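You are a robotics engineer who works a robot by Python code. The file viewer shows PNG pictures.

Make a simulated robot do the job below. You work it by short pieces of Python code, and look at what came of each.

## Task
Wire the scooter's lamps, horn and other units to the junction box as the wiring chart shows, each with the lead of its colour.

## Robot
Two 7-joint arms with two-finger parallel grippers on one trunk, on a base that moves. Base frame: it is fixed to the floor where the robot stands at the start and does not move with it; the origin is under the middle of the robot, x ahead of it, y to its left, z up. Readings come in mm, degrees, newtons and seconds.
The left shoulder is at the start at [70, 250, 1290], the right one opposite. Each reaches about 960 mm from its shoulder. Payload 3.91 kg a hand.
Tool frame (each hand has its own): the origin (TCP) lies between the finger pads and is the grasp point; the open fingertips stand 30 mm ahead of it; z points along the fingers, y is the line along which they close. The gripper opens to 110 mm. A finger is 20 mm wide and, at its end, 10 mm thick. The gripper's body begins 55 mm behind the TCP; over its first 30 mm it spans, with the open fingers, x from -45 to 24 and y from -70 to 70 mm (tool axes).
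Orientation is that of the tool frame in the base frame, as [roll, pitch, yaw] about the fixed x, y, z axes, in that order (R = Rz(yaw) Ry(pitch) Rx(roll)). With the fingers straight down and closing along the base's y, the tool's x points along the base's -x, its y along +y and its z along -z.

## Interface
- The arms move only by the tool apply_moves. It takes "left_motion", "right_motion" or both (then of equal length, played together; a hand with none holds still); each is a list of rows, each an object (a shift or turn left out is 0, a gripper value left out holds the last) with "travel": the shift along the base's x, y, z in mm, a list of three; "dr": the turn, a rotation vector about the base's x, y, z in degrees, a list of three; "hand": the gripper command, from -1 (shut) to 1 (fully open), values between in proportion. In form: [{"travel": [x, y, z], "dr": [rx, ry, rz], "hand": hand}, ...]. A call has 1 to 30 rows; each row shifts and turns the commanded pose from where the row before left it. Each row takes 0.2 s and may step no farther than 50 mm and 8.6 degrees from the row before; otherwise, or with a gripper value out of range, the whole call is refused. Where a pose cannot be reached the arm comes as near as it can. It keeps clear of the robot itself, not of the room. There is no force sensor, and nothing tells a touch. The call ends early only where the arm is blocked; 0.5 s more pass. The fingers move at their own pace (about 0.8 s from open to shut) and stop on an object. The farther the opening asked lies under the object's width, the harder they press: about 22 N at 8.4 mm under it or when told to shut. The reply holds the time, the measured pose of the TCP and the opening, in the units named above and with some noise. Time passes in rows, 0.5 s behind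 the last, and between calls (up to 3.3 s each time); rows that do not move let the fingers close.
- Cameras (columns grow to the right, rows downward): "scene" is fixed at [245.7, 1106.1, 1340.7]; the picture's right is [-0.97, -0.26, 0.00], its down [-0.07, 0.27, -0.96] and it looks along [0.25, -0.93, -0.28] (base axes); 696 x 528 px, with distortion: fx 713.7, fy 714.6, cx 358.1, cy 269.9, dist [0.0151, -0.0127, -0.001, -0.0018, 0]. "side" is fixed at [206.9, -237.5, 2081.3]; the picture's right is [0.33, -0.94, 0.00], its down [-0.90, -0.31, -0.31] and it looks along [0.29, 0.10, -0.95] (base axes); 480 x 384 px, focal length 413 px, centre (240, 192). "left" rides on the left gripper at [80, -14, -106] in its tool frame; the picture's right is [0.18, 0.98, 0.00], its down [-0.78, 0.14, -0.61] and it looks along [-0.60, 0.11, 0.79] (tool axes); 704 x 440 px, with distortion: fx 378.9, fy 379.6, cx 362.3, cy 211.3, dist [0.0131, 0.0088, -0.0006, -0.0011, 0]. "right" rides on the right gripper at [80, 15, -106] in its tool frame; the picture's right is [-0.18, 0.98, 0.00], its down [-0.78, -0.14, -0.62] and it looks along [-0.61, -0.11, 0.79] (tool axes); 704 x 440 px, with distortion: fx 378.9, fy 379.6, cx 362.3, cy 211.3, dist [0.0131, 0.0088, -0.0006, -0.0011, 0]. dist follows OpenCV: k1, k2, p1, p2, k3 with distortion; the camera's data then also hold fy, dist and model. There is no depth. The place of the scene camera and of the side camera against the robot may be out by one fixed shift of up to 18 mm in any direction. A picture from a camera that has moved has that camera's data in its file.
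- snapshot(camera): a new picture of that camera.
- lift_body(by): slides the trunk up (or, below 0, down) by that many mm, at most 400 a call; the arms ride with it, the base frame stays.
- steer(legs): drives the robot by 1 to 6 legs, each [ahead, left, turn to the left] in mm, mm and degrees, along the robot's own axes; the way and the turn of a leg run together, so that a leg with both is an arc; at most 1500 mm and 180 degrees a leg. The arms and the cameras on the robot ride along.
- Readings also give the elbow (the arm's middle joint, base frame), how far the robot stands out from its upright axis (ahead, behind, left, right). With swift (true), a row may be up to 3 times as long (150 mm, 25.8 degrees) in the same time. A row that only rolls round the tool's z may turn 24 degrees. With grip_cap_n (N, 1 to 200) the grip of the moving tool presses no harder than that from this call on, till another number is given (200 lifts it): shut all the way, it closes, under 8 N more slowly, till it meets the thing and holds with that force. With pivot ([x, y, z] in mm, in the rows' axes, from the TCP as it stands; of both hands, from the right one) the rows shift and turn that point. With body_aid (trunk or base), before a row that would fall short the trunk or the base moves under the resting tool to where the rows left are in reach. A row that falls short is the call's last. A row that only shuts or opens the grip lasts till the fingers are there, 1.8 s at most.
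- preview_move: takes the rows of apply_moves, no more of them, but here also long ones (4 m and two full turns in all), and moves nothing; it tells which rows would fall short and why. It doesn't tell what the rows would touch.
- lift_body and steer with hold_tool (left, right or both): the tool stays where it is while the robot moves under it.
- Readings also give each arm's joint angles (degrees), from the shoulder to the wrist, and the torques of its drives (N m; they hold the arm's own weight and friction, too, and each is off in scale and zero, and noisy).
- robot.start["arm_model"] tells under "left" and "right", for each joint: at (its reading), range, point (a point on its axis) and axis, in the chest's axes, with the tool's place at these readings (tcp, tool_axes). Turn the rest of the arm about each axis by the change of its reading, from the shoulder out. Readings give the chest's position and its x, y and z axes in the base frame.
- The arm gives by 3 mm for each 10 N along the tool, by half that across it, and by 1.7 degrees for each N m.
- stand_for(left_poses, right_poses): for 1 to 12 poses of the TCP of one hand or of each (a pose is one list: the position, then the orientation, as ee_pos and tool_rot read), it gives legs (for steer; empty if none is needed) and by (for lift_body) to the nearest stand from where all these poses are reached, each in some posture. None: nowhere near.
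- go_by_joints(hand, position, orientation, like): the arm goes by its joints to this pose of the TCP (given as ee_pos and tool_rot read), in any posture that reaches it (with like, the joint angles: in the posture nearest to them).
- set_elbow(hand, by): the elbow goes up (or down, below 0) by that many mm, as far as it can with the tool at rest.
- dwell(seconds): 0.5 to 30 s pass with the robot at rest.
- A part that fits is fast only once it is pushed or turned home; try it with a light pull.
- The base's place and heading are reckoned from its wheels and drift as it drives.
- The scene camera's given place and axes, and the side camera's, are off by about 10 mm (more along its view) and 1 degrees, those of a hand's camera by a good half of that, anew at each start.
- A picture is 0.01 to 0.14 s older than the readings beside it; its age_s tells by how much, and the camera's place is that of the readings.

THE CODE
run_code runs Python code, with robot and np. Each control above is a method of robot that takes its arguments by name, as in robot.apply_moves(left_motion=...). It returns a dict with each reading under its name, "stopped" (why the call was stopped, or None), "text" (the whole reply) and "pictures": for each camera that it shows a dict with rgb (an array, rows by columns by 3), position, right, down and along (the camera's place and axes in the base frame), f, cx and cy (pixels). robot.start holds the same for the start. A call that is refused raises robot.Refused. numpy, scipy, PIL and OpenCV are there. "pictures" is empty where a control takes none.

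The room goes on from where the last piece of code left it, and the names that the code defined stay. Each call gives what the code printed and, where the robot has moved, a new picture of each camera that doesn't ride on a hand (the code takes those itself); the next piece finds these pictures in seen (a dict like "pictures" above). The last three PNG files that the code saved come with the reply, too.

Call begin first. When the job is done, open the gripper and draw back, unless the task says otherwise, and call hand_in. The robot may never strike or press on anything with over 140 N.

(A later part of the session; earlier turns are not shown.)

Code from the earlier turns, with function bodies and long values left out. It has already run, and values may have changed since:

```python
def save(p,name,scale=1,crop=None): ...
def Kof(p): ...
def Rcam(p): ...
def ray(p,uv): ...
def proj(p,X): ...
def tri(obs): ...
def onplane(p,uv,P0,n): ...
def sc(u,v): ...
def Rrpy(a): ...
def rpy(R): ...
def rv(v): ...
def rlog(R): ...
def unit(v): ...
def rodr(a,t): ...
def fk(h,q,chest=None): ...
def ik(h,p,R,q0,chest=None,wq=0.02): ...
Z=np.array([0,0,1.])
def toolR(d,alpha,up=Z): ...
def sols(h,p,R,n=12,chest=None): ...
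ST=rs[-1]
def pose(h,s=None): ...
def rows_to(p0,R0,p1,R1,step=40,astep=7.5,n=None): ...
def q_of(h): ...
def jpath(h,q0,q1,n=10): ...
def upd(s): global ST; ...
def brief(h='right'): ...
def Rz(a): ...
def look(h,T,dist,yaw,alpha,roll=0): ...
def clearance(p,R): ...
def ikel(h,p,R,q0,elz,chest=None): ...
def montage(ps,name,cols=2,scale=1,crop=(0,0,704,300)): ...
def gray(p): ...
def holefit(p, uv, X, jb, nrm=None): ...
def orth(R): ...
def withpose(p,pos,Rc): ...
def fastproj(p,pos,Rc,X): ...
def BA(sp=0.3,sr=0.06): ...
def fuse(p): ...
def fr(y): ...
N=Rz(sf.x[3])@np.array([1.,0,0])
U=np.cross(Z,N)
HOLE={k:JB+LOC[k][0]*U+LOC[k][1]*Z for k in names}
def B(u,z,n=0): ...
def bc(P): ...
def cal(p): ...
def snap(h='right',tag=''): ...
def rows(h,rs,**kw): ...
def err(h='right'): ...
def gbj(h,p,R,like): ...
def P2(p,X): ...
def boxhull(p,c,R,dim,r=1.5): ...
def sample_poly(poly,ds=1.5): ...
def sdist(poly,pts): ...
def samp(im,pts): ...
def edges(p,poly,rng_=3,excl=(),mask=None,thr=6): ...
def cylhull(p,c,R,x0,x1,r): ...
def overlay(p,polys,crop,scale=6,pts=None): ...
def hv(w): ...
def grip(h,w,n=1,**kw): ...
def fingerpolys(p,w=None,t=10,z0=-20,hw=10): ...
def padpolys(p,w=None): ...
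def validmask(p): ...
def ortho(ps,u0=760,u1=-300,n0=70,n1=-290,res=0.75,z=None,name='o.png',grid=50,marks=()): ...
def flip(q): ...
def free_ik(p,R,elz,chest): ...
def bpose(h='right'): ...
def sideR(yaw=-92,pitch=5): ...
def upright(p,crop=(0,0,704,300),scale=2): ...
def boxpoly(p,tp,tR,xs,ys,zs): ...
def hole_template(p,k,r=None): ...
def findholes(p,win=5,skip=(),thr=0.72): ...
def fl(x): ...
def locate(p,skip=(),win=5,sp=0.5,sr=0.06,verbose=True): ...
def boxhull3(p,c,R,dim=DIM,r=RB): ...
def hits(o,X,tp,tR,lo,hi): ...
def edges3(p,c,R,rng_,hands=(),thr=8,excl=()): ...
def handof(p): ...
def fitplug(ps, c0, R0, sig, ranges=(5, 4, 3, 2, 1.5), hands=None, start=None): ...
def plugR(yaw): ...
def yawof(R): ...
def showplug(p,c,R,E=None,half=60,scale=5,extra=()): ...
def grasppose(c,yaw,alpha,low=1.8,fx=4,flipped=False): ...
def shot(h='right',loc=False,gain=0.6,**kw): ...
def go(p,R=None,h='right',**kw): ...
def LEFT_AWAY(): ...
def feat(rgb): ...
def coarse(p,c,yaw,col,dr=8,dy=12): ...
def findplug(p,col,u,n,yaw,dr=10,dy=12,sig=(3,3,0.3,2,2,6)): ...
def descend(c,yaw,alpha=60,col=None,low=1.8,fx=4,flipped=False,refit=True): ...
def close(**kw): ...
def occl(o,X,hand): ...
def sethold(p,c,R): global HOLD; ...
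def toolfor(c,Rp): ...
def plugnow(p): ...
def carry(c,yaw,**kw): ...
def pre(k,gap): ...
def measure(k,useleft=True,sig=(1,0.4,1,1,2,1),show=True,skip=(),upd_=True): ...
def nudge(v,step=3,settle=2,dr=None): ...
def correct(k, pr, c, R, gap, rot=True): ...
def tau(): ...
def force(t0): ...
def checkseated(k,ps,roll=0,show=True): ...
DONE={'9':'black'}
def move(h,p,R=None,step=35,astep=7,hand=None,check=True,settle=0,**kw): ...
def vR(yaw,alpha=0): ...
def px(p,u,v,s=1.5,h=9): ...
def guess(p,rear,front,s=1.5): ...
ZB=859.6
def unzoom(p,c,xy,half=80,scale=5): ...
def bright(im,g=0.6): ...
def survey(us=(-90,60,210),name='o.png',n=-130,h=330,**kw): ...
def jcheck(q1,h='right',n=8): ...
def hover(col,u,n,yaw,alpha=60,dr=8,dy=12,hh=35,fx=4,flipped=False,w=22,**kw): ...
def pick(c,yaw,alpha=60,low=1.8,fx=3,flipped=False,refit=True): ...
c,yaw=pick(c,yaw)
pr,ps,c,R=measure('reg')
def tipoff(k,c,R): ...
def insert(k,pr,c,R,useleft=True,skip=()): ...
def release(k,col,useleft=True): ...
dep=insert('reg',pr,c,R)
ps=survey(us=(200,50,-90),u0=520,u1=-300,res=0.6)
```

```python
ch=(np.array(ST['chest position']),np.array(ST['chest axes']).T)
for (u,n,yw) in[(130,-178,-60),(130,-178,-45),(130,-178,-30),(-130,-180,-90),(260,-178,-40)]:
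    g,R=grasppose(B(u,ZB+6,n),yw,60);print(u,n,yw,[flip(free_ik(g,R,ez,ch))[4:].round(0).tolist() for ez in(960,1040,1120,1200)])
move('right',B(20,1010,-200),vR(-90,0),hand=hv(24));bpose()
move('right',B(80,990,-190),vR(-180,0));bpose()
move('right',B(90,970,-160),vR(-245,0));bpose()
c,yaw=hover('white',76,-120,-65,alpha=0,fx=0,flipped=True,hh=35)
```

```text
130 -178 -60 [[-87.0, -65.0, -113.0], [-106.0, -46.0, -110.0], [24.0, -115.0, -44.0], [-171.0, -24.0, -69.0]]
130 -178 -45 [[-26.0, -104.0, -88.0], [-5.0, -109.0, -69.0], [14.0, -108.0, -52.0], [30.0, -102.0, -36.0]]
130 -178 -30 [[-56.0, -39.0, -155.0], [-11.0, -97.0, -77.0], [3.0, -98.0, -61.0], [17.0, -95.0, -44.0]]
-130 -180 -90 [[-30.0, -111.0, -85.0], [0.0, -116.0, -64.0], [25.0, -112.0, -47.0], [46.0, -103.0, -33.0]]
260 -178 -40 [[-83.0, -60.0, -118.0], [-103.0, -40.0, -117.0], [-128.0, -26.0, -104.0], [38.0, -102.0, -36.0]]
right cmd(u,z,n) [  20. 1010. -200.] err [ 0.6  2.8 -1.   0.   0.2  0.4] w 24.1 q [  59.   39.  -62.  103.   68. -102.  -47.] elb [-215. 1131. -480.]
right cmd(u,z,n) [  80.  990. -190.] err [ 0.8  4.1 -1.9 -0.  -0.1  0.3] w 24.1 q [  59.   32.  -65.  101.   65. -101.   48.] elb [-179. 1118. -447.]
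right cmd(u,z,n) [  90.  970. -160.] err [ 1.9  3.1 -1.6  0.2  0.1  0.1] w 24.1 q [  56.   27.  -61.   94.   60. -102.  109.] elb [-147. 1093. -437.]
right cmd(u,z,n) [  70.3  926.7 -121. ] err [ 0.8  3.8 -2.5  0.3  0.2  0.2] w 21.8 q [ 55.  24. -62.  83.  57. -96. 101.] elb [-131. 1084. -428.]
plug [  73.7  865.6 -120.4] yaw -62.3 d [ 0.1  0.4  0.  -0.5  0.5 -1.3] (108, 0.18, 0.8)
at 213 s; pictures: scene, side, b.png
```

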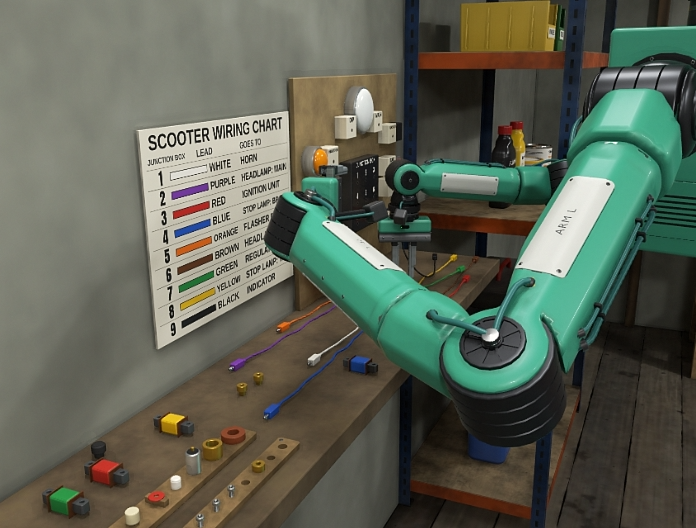

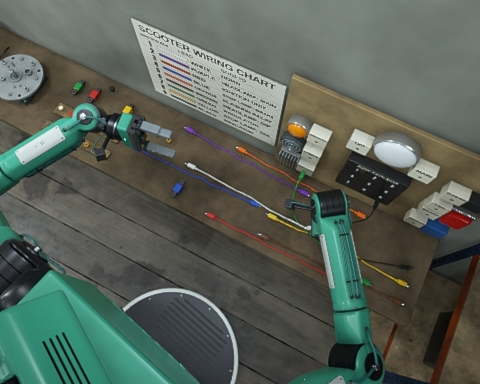

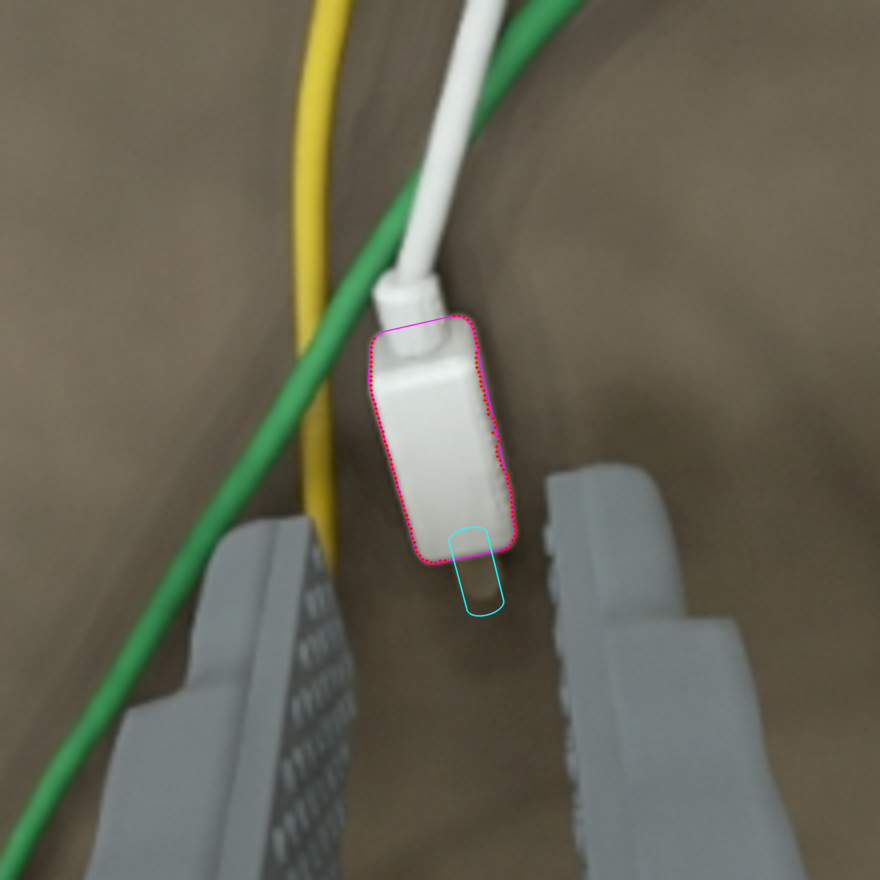

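```python
grip('right',18)
c,yaw=pick(c,yaw,alpha=0,low=5.3,fx=5.5,flipped=True)
carry(c+Z*30,yaw,step=12)
carry(B(112,895,-178),-45,step=15,astep=4)
def place(u,n,yaw,w=24):
    carry(B(u,ZB+14,n),yaw,step=12,settle=1);shot(gain=0.5);carry(B(u,ZB+6.3,n),yaw,step=4,settle=1)
    grip('right',w);nudge(Z*35,step=18,settle=1);p=shot();save(p,'a.png',1.5);return p
p=place(112,-178,-45);bpose()
```

```text
refit [-0.5  0.3  0.2  1.  -0.1 -0.2] (100, 0.12, 1.0)
at grasp: off [-0.3  0.8  0.3]
width 11.1
in hand [-0.5 -0.   0.1  0.2  1.4  0.7] (80, 0.17, 0.91)
hold [ 5.01  0.3  29.43] pitch 178.7
right cmd(u,z,n) [ 105.7  930.9 -176.4] err [-0.1  3.  -0.8  0.2  0.3  0.2] w 24.0 q [ 54.  27. -66.  96.  58. -98.  92.] elb [-147. 1085. -445.]
at 223 s; pictures: scene, side, b.png, a.png
```

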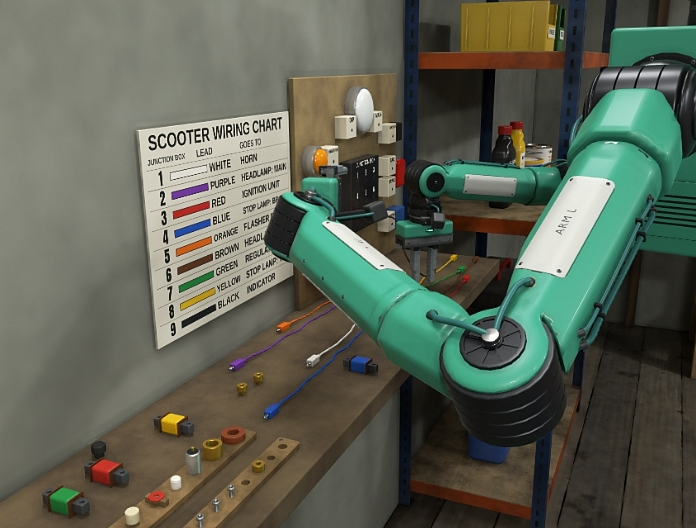

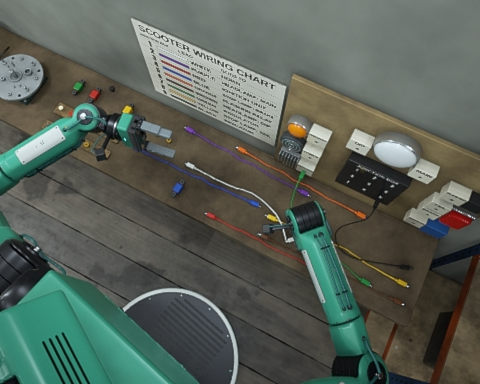

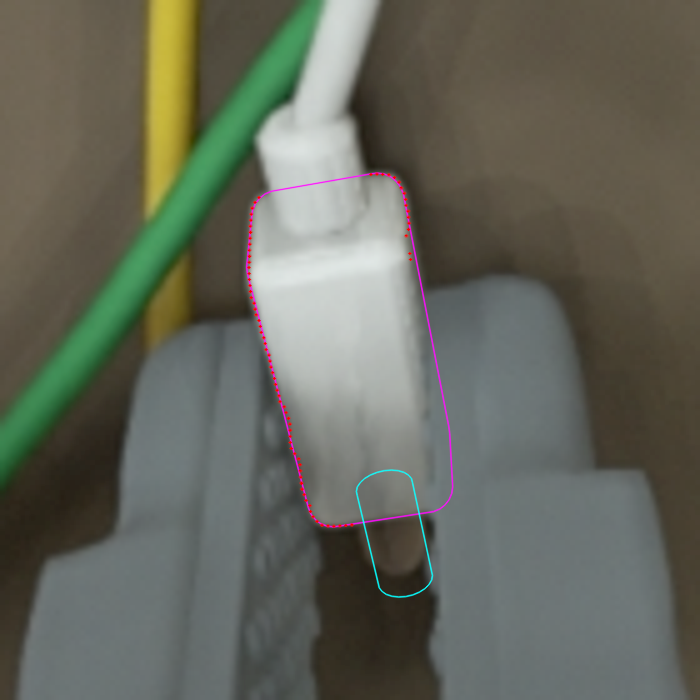

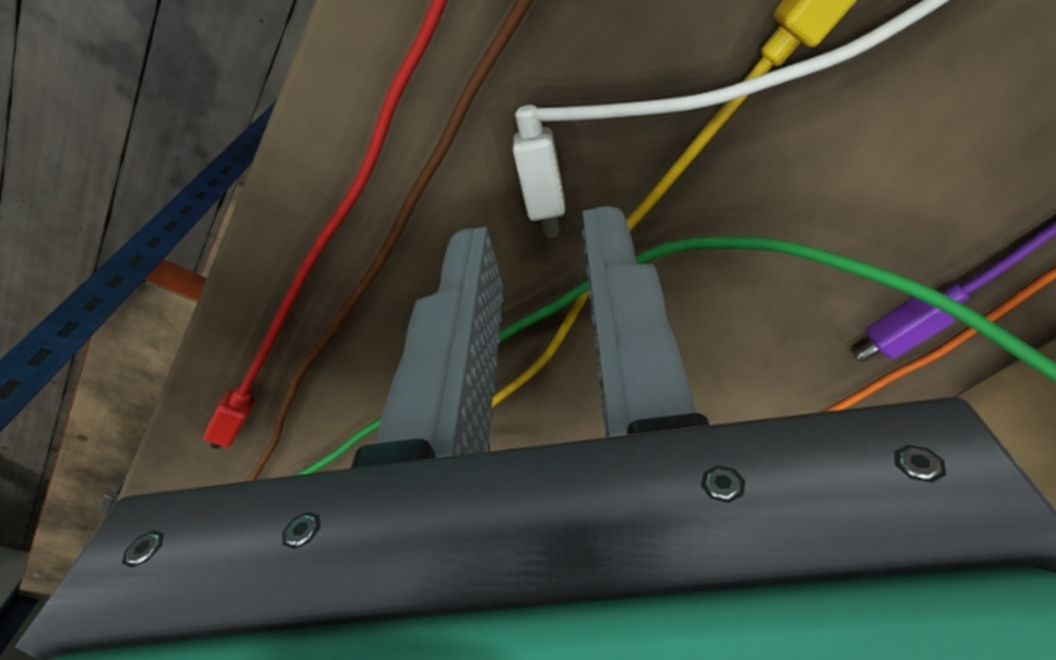

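```python
move('right',B(110,985,-200),vR(-135,0));move('right',B(125,985,-200),vR(-45,20));move('right',B(135,960,-205),vR(-45,60));bpose()
c,yaw=hover('white',112,-178,-45)
```

```text
right cmd(u,z,n) [ 135.  960. -205.] err [-1.   6.7  1.4 -0.   0.   0.2] w 24.0 q [  77.   16. -114.  110.   25. -113.  -47.] elb [ -86. 1198. -353.]
right cmd(u,z,n) [ 135.9  919.8 -204.1] err [-1.5  3.8 -2.3 -0.4  0.3  0.2] w 22.3 q [  74.   14. -117.  105.   22. -110.  -45.] elb [ -79. 1177. -355.]
plug [ 113.3  865.7 -180.4] yaw -44.5 d [ 0.2 -0.2  0.1 -0.6 -0.   0.5] (98, 0.09, 1.0)
at 231 s; pictures: scene, side, b.png
```

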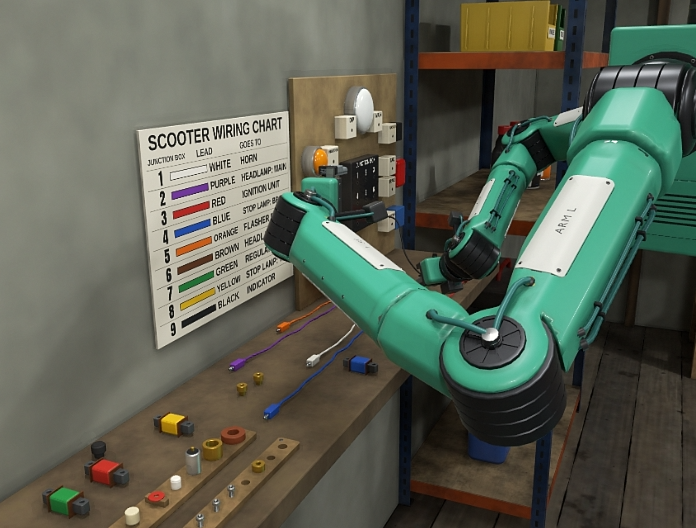

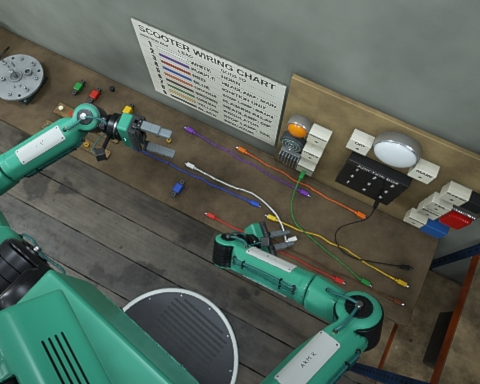

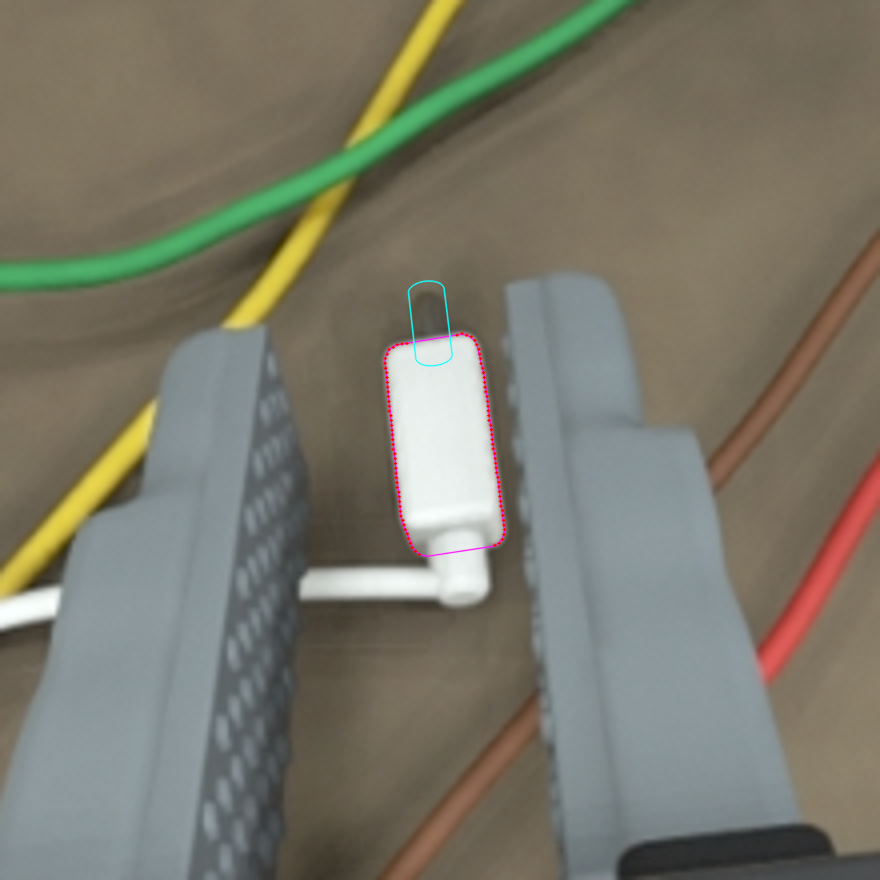

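```python
def leftwatch(k,du=270,dz=None,n=-110,yaw=None,pitch=None):
    b=bc(HOLE[k]);u=max(b[0]+du,290);z=np.clip(b[1]+(25 if dz is None else dz),1010,1200)
    if yaw is None: yaw=-np.degrees(np.arctan2(u+106-b[0],-(n-80)-25))-25.5
    if pitch is None: pitch=np.degrees(np.arctan2(z-b[1],u+106-b[0]))*0.5+3
    move('left',B(u,z,n),sideR(yaw,pitch),settle=1);bpose('left')
def approach(k,left=True,**kw):
    carry(pre(k,22),0,step=20,astep=5,settle=1);bpose();shot(loc=True,gain=0.9,skip=tuple(DONE))
    if left: leftwatch(k,**kw)
    carry(pre(k,7),0,step=8,settle=2)
    out=measure(k,left,skip=tuple(DONE))
    if left: save(upright(out[1][1]),'a.png')
    return out
c,yaw=pick(c,yaw)
carry(c+Z*30,yaw,step=12)
carry(B(175,950,-175),-25,step=20,astep=5);bpose()
carry(B(190,1045,-130),-5,step=20,astep=5);bpose()
pr,ps,c,R=approach('horn')
```

```text
refit [ 0.9  0.2  0.1 -0.1  0.   0. ] (112, 0.09, 1.0)
at grasp: off [0.1 0.6 0.9]
width 11.1
in hand [ 0.   1.   0.1  0.6 -1.2  1.1] (62, 0.15, 0.97)
hold [-5.93  0.38 30.63] pitch 58.9
right cmd(u,z,n) [ 180.7  971.5 -194.6] err [ 1.9  3.4  0.2  0.1  0.2 -0. ] w 11.0 q [  82.   15. -118.  114.   19. -100.  -55.] elb [ -86. 1227. -344.]
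right cmd(u,z,n) [ 187.9 1066.5 -151.9] err [-1.6  3.4 -1.  -0.3  0.1 -0. ] w 11.0 q [  95.   22. -116.  120.   21.  -79.  -70.] elb [-135. 1315. -365.]
right cmd(u,z,n) [ 165.9 1075.2  -67.1] err [ 0.1  4.  -0.7 -0.2  0.2 -0.1] w 11.0 q [  97.   24. -116.  107.   24.  -62.  -78.] elb [-138. 1324. -369.]
locate {'4': 0.03, 'horn': 0.03} shift [-0.24  0.02  0.38 -0.02 -0.    0.  ]
left cmd(u,z,n) [ 440.  1078.7 -110. ] err [ 2.5 -1.2 -0.7 -0.3  0.2  0.2] w 109.8 q [  21.   45.  -20.   99.  -54.   61. -162.] elb [ 812. 1025. -421.]
horn: tip off u 0.29 z -0.75 n -6.09 | yaw 0.5 pitch -0.5 | d [ 0.6  0.3 -0.9 -0.4  0.3  0.7] (81, 0.16, 0.86) [53, 28] holes [2, 5]
at 243 s; pictures: scene, side, b.png, m.png, a.png
```

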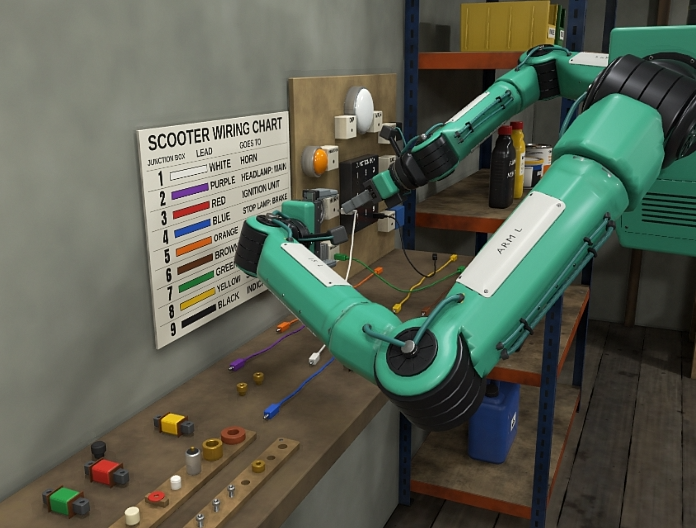

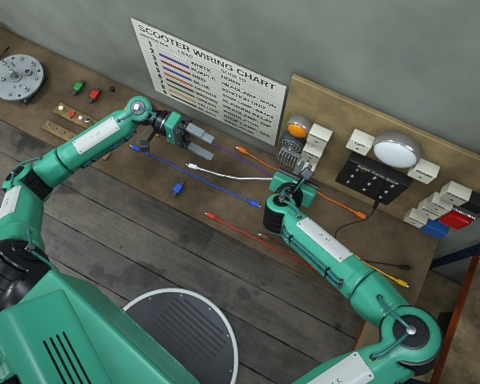

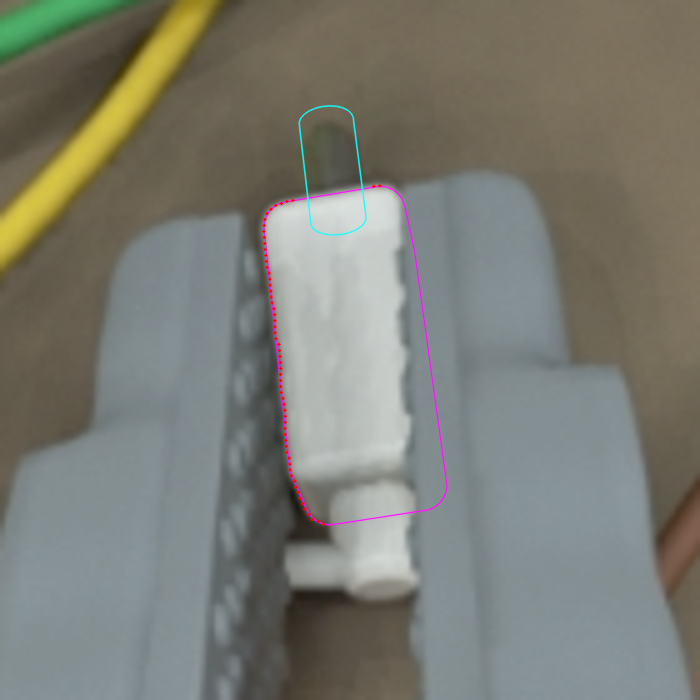

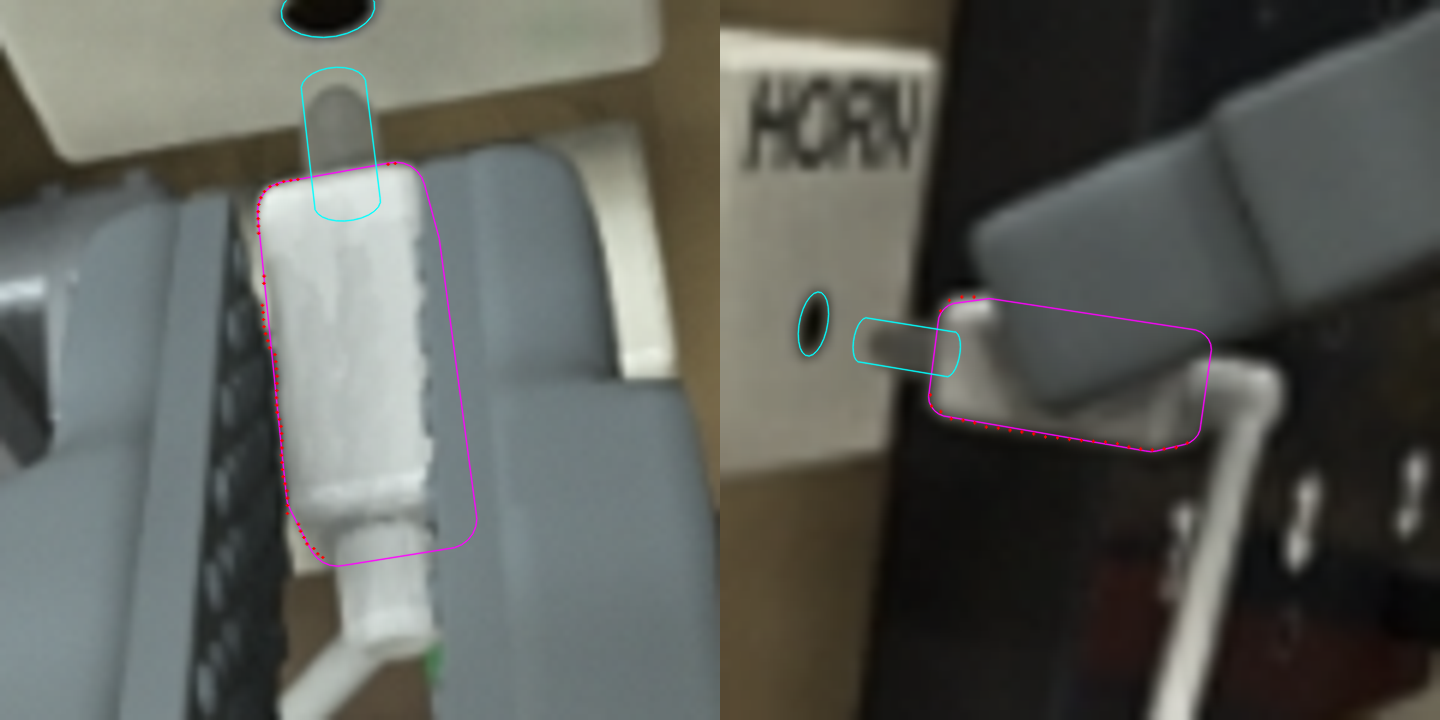

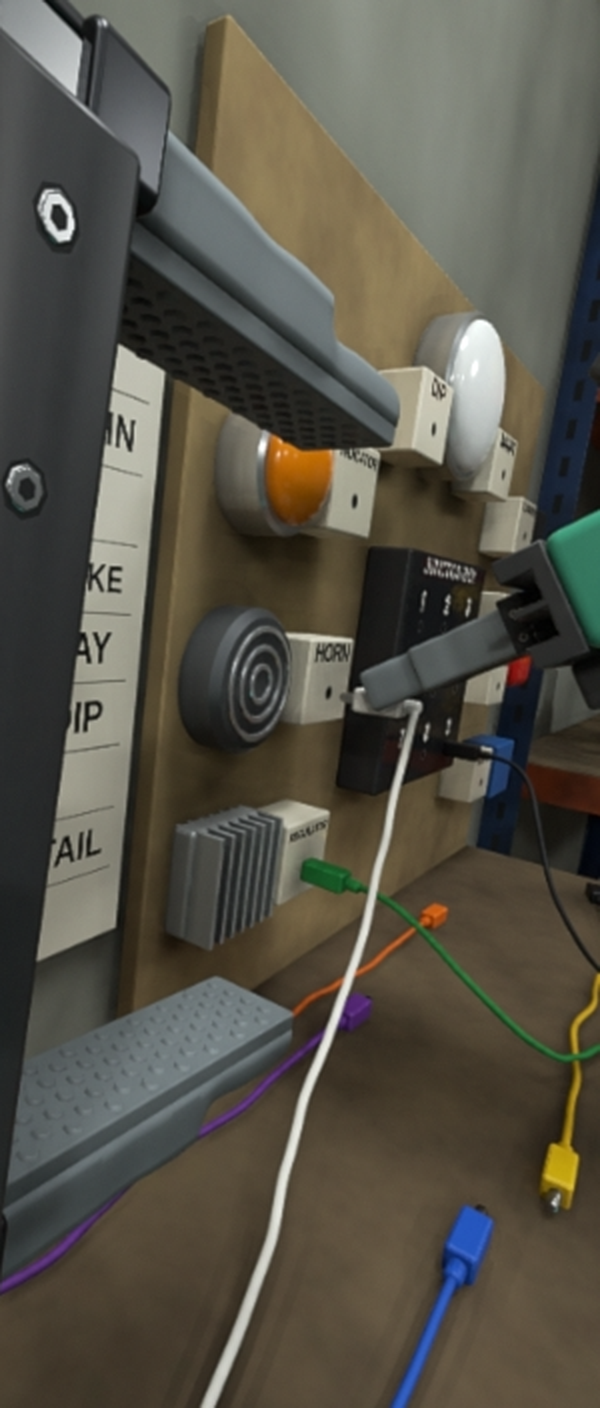

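```python
dep=insert('horn',pr,c,R)
if dep>9: release('horn','white')
```

```text
hold [-6.4   0.33 31.66] pitch 59.3
horn: tip off u 0.31 z -0.41 n -4.26 | yaw 0.4 pitch -0.6 | d [ 0.1  0.3 -0.1 -0.   0.1  0.6] (80, 0.17, 0.88) [53, 27] holes [2, 5]
horn: tip off u 0.45 z -0.02 n 2.92 | yaw 0.3 pitch -0.5 | d [-0.2  0.3  0.  -0.4 -0.2  0.5] (83, 0.18, 0.86) [59, 24] holes [0, 3]
   F [ 1.4 -0.4  4.6]
horn: tip off u -0.25 z 0.42 n 9.42 | yaw 0.3 pitch 0.6 | d [-0.5  0.1  0.8 -0.4 -1.2  0.5] (80, 0.21, 0.9) [57, 23] holes [0, 4]
   F [ 0.4 -1.4  8.7]
horn: tip off u 0.23 z 0.48 n 9.39 | yaw 0.2 pitch 0.4 | d [-0.2  0.2  0.2 -0.3 -1.2  0.4] (80, 0.2, 0.89) [56, 24] holes [0, 4]
   F [ 1.7 -2.  13.4]
move err right [ 0.8  3.9 -0.4 -0.3 -0.1 -0.1]
horn: tip off u -0.34 z 0.28 n 8.94 | yaw 0.3 pitch 0.9 | d [-0.3  0.2  0.4 -0.1 -1.1  0.5] (80, 0.18, 0.89) [57, 23] holes [0, 5]
   pull F [-0.6  0.3 -6.6]
horn: tip off u 0.14 z 0.64 n 9.65 | yaw 0.1 pitch 1.0 | d [ 0.   0.3 -0.3 -0.2 -1.6  0.4] (83, 0.16, 0.9) [58, 25] holes [0, 4]
   F [0.9 0.6 4.4]
horn seat gap 0.13 d [-0.1 -0.   0.5  2.9  0.5  1.2] (139, 0.32, 0.71)
at 253 s; pictures: scene, side, a.png, m.png
```

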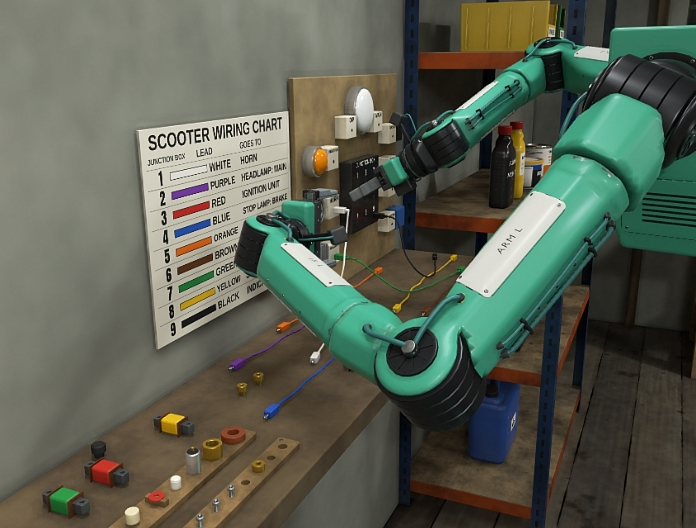

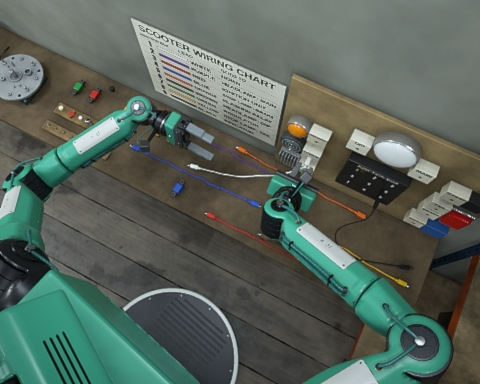

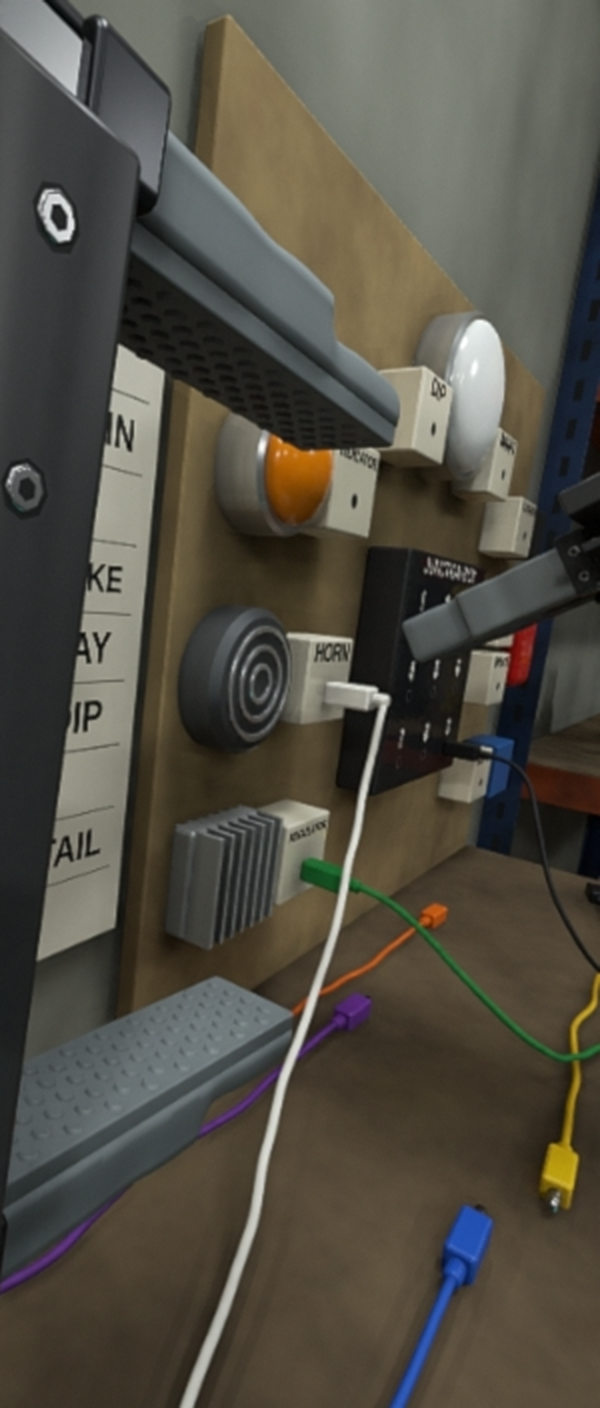

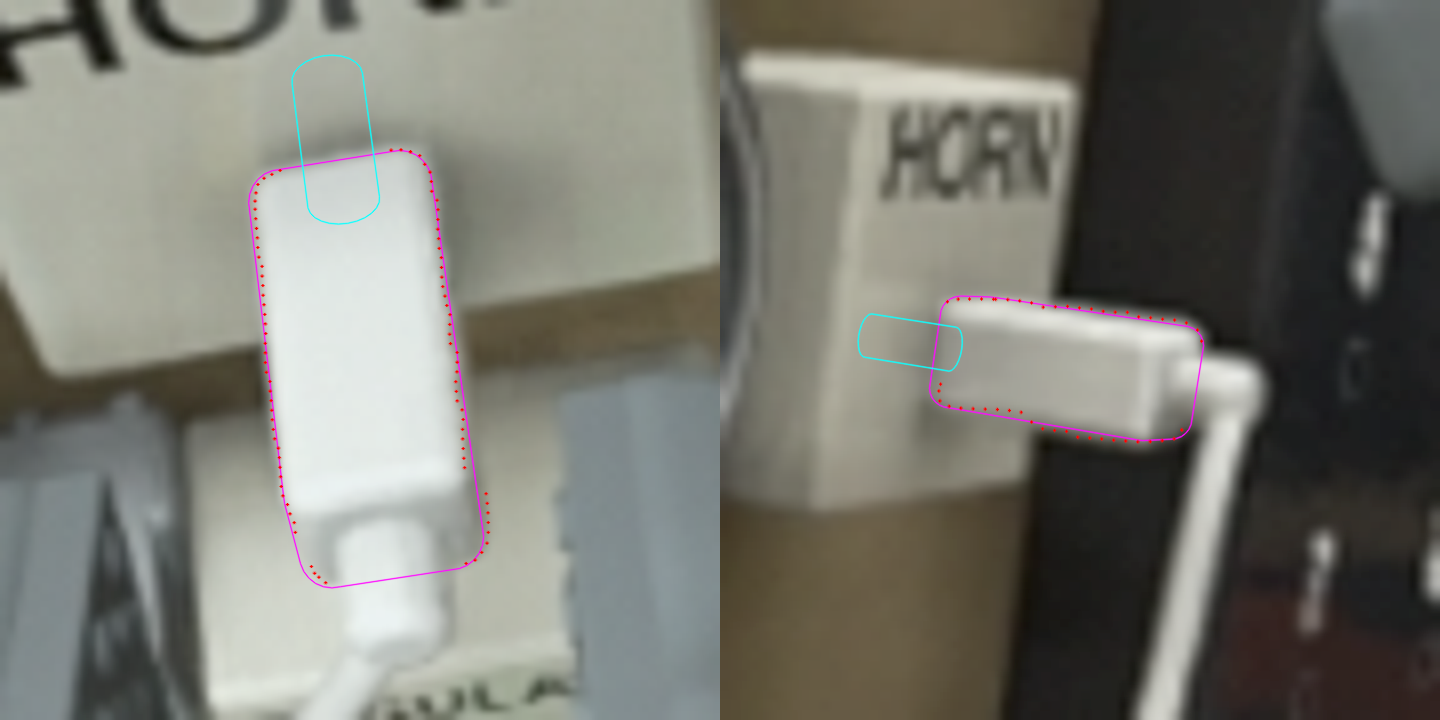

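```python
def elbow_to(z):
    dz=z-ST['right_elbow'][2]
    if abs(dz)>25: upd(robot.set_elbow(hand='right',by=float(dz)))
    bpose()
move('right',B(150,1070,-190),vR(0,55));LEFT_AWAY();elbow_to(1060)
move('right',B(-40,1000,-210),vR(-50,25));bpose()
move('right',B(-120,960,-200),vR(-97,0));bpose()
c,yaw=hover('green',-130,-195,-97,alpha=0,fx=0)
```

```text
right cmd(u,z,n) [ 150. 1070. -190.] err [-0.9  5.  -0.3 -0.5  0.3  0.2] w 20.9 q [  49.   33.  -66.  128.   11.  -86. -117.] elb [-173. 1069. -483.]
right cmd(u,z,n) [ -40. 1000. -210.] err [-1.8  3.9 -0.1 -0.2 -0.1  0.2] w 20.9 q [  42.   39.  -48.  114.   32. -109.  -96.] elb [-205. 1059. -536.]
right cmd(u,z,n) [-120.  960. -200.] err [-1.   3.3 -1.4  0.1  0.2  0.2] w 20.9 q [  41.   42.  -38.   94.   56. -104.  -64.] elb [-219. 1071. -554.]
right cmd(u,z,n) [-132.7  926.  -193. ] err [-1.   2.2 -2.7 -0.2  0.1  0.1] w 21.9 q [  40.   42.  -39.   90.   54. -100.  -67.] elb [-215. 1061. -554.]
plug [-129.6  865.6 -195.5] yaw -95.7 d [ 0.4  0.3  0.   1.3 -0.2  1.3] (92, 0.14, 0.91)
at 264 s; pictures: scene, side, b.png
```

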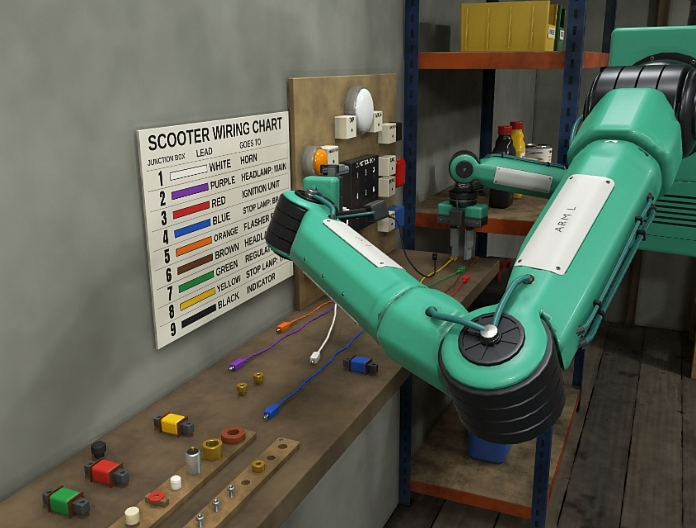

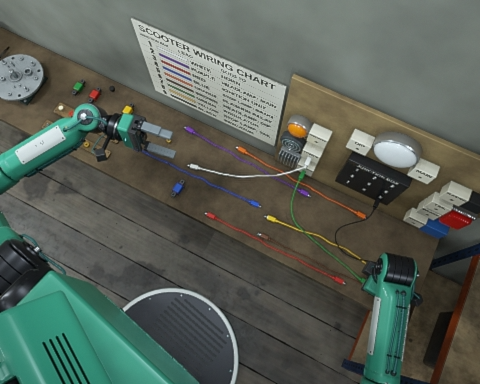

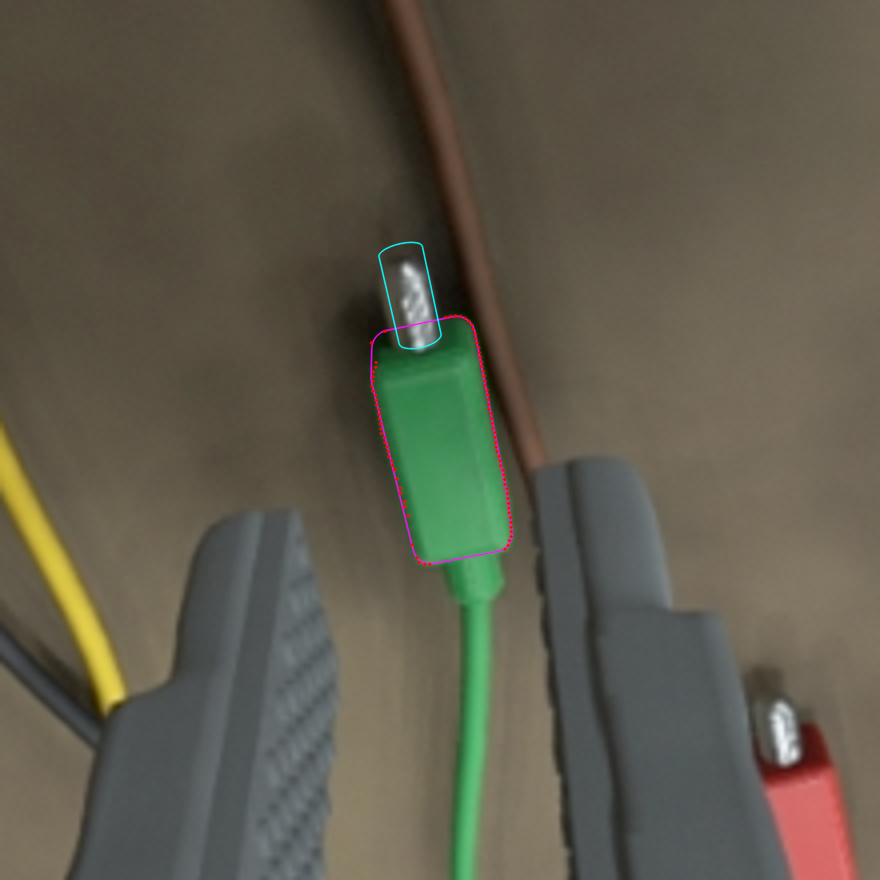

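```python
c,yaw=pick(c,yaw,alpha=0,low=5.3,fx=0)
carry(c+Z*22+U*5,yaw,step=12)
carry(B(-92,885,-176),-50,step=15,astep=5)
p=place(-92,-176,-50)
move('right',B(-75,945,-195),vR(-50,60));bpose()
c,yaw=hover('green',-92,-176,-50)
```

```text
refit [-1.1  0.   0.2 -1.   0.3  0.9] (110, 0.23, 0.88)
at grasp: off [ 0.   0.7 -0.3]
width 10.8
in hand [ 0.5 -0.8  0.2 -0.1  0.5  0.8] (65, 0.32, 0.75)
hold [ 0.43  0.5  28.25] pitch 0.6
right cmd(u,z,n) [ -75.  945. -195.] err [-0.3  4.7 -0.4 -0.3  0.1  0.2] w 23.9 q [ 41.  43. -69. 111.  -7. -98. -84.] elb [-218. 1066. -554.]
right cmd(u,z,n) [ -67.1  920.  -198.6] err [ 0.1  5.4  0.1 -0.3  0.3  0.1] w 22.0 q [ 40.  42. -70. 109.  -9. -97. -82.] elb [-206. 1056. -558.]
plug [ -95.4  865.5 -174.2] yaw -65.1 d [ 0.3  0.1 -0.1  1.6  1.5  0.8] (62, 0.16, 0.89)
at 276 s; pictures: scene, side, a.png, b.png
```

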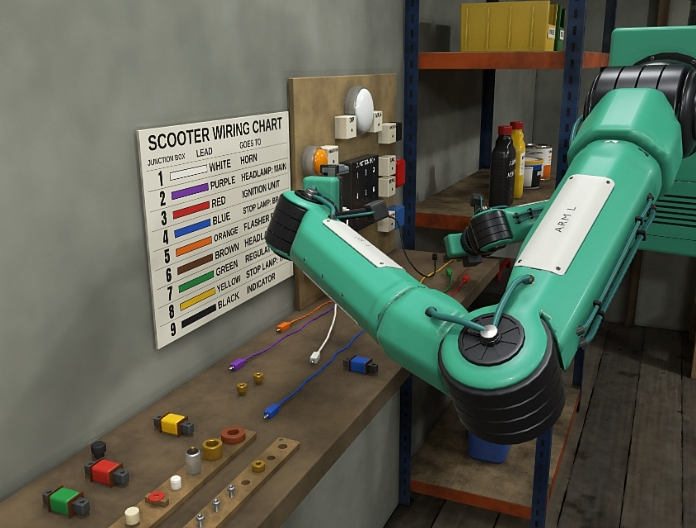

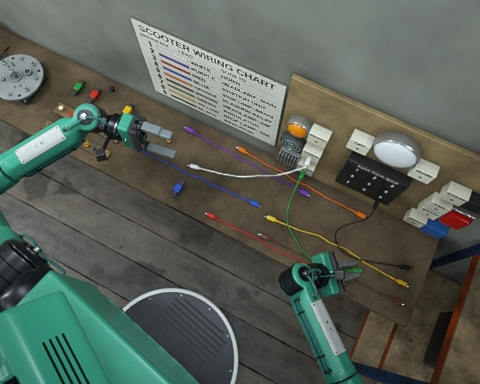

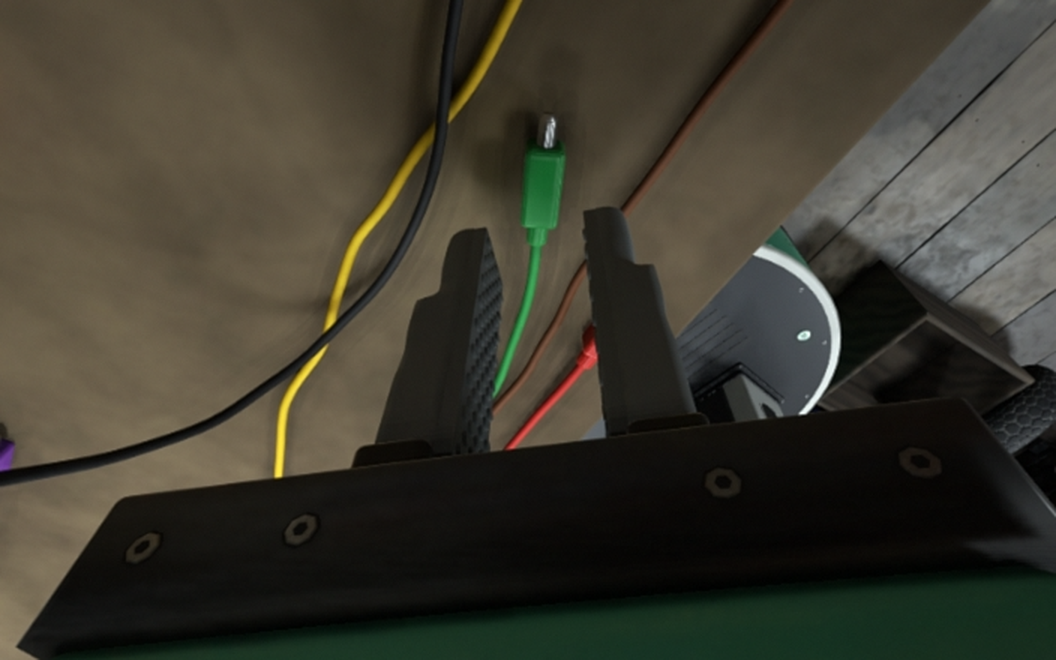

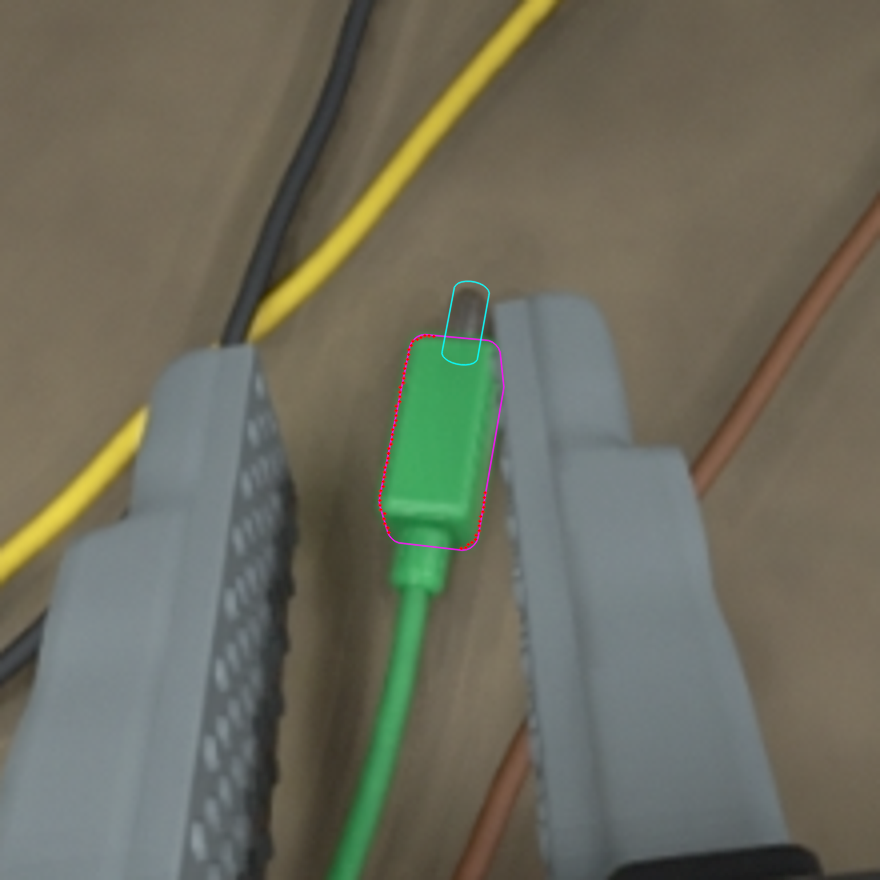

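```python
c,yaw=pick(c,yaw)
carry(c+Z*25+U*5,yaw,step=12)
carry(B(-40,935,-180),-40,step=20,astep=5);bpose()
carry(B(45,995,-130),-8,step=20,astep=5);bpose()
pr,ps,c,R=approach('7')
```

```text
refit [-0.1 -0.3 -0.2  0.6  1.3  0.1] (111, 0.14, 0.98)
at grasp: off [-0.3 -0.2  0.2]
width 11.0
in hand [ 0.9  0.6 -0.   0.2  0.5  3.2] (31, 0.33, 0.65)
hold [-5.67 -0.23 30.84] pitch 60.5
right cmd(u,z,n) [ -28.8  954.9 -197.9] err [-0.4  6.1 -0.4 -0.3  0.2 -0.1] w 11.0 q [ 42.  42. -72. 115.  -9. -95. -87.] elb [-213. 1064. -551.]
right cmd(u,z,n) [  44.2 1014.9 -153.5] err [ 1.6  4.3  2.3 -0.3  0.2  0.2] w 11.0 q [  51.   45.  -74.  120.    3.  -71. -105.] elb [-232. 1107. -533.]
right cmd(u,z,n) [  43.8 1019.6  -68.9] err [ 0.9  4.1 -1.  -0.4  0.2  0. ] w 11.0 q [  57.   41.  -74.  105.   11.  -55. -114.] elb [-216. 1122. -492.]
locate {'7': 0.08, '8': 0.1} shift [ 0.35  0.05  0.83 -0.02 -0.01  0.02]
left cmd(u,z,n) [ 318.  1024.7 -110. ] err [ 0.1 -0.8  0.5  0.   0.1  0.2] w 109.8 q [  26.   33.  -31.   95.  -64.   53. -163.] elb [ 737.  992. -395.]
7: tip off u -0.87 z -0.35 n -8.35 | yaw 0.3 pitch -0.4 | d [-0.6 -0.   1.1  0.4  0.3  0.3] (79, 0.16, 0.95) [58, 21] holes [3, 9]
at 288 s; pictures: scene, side, b.png, m.png, a.png
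```

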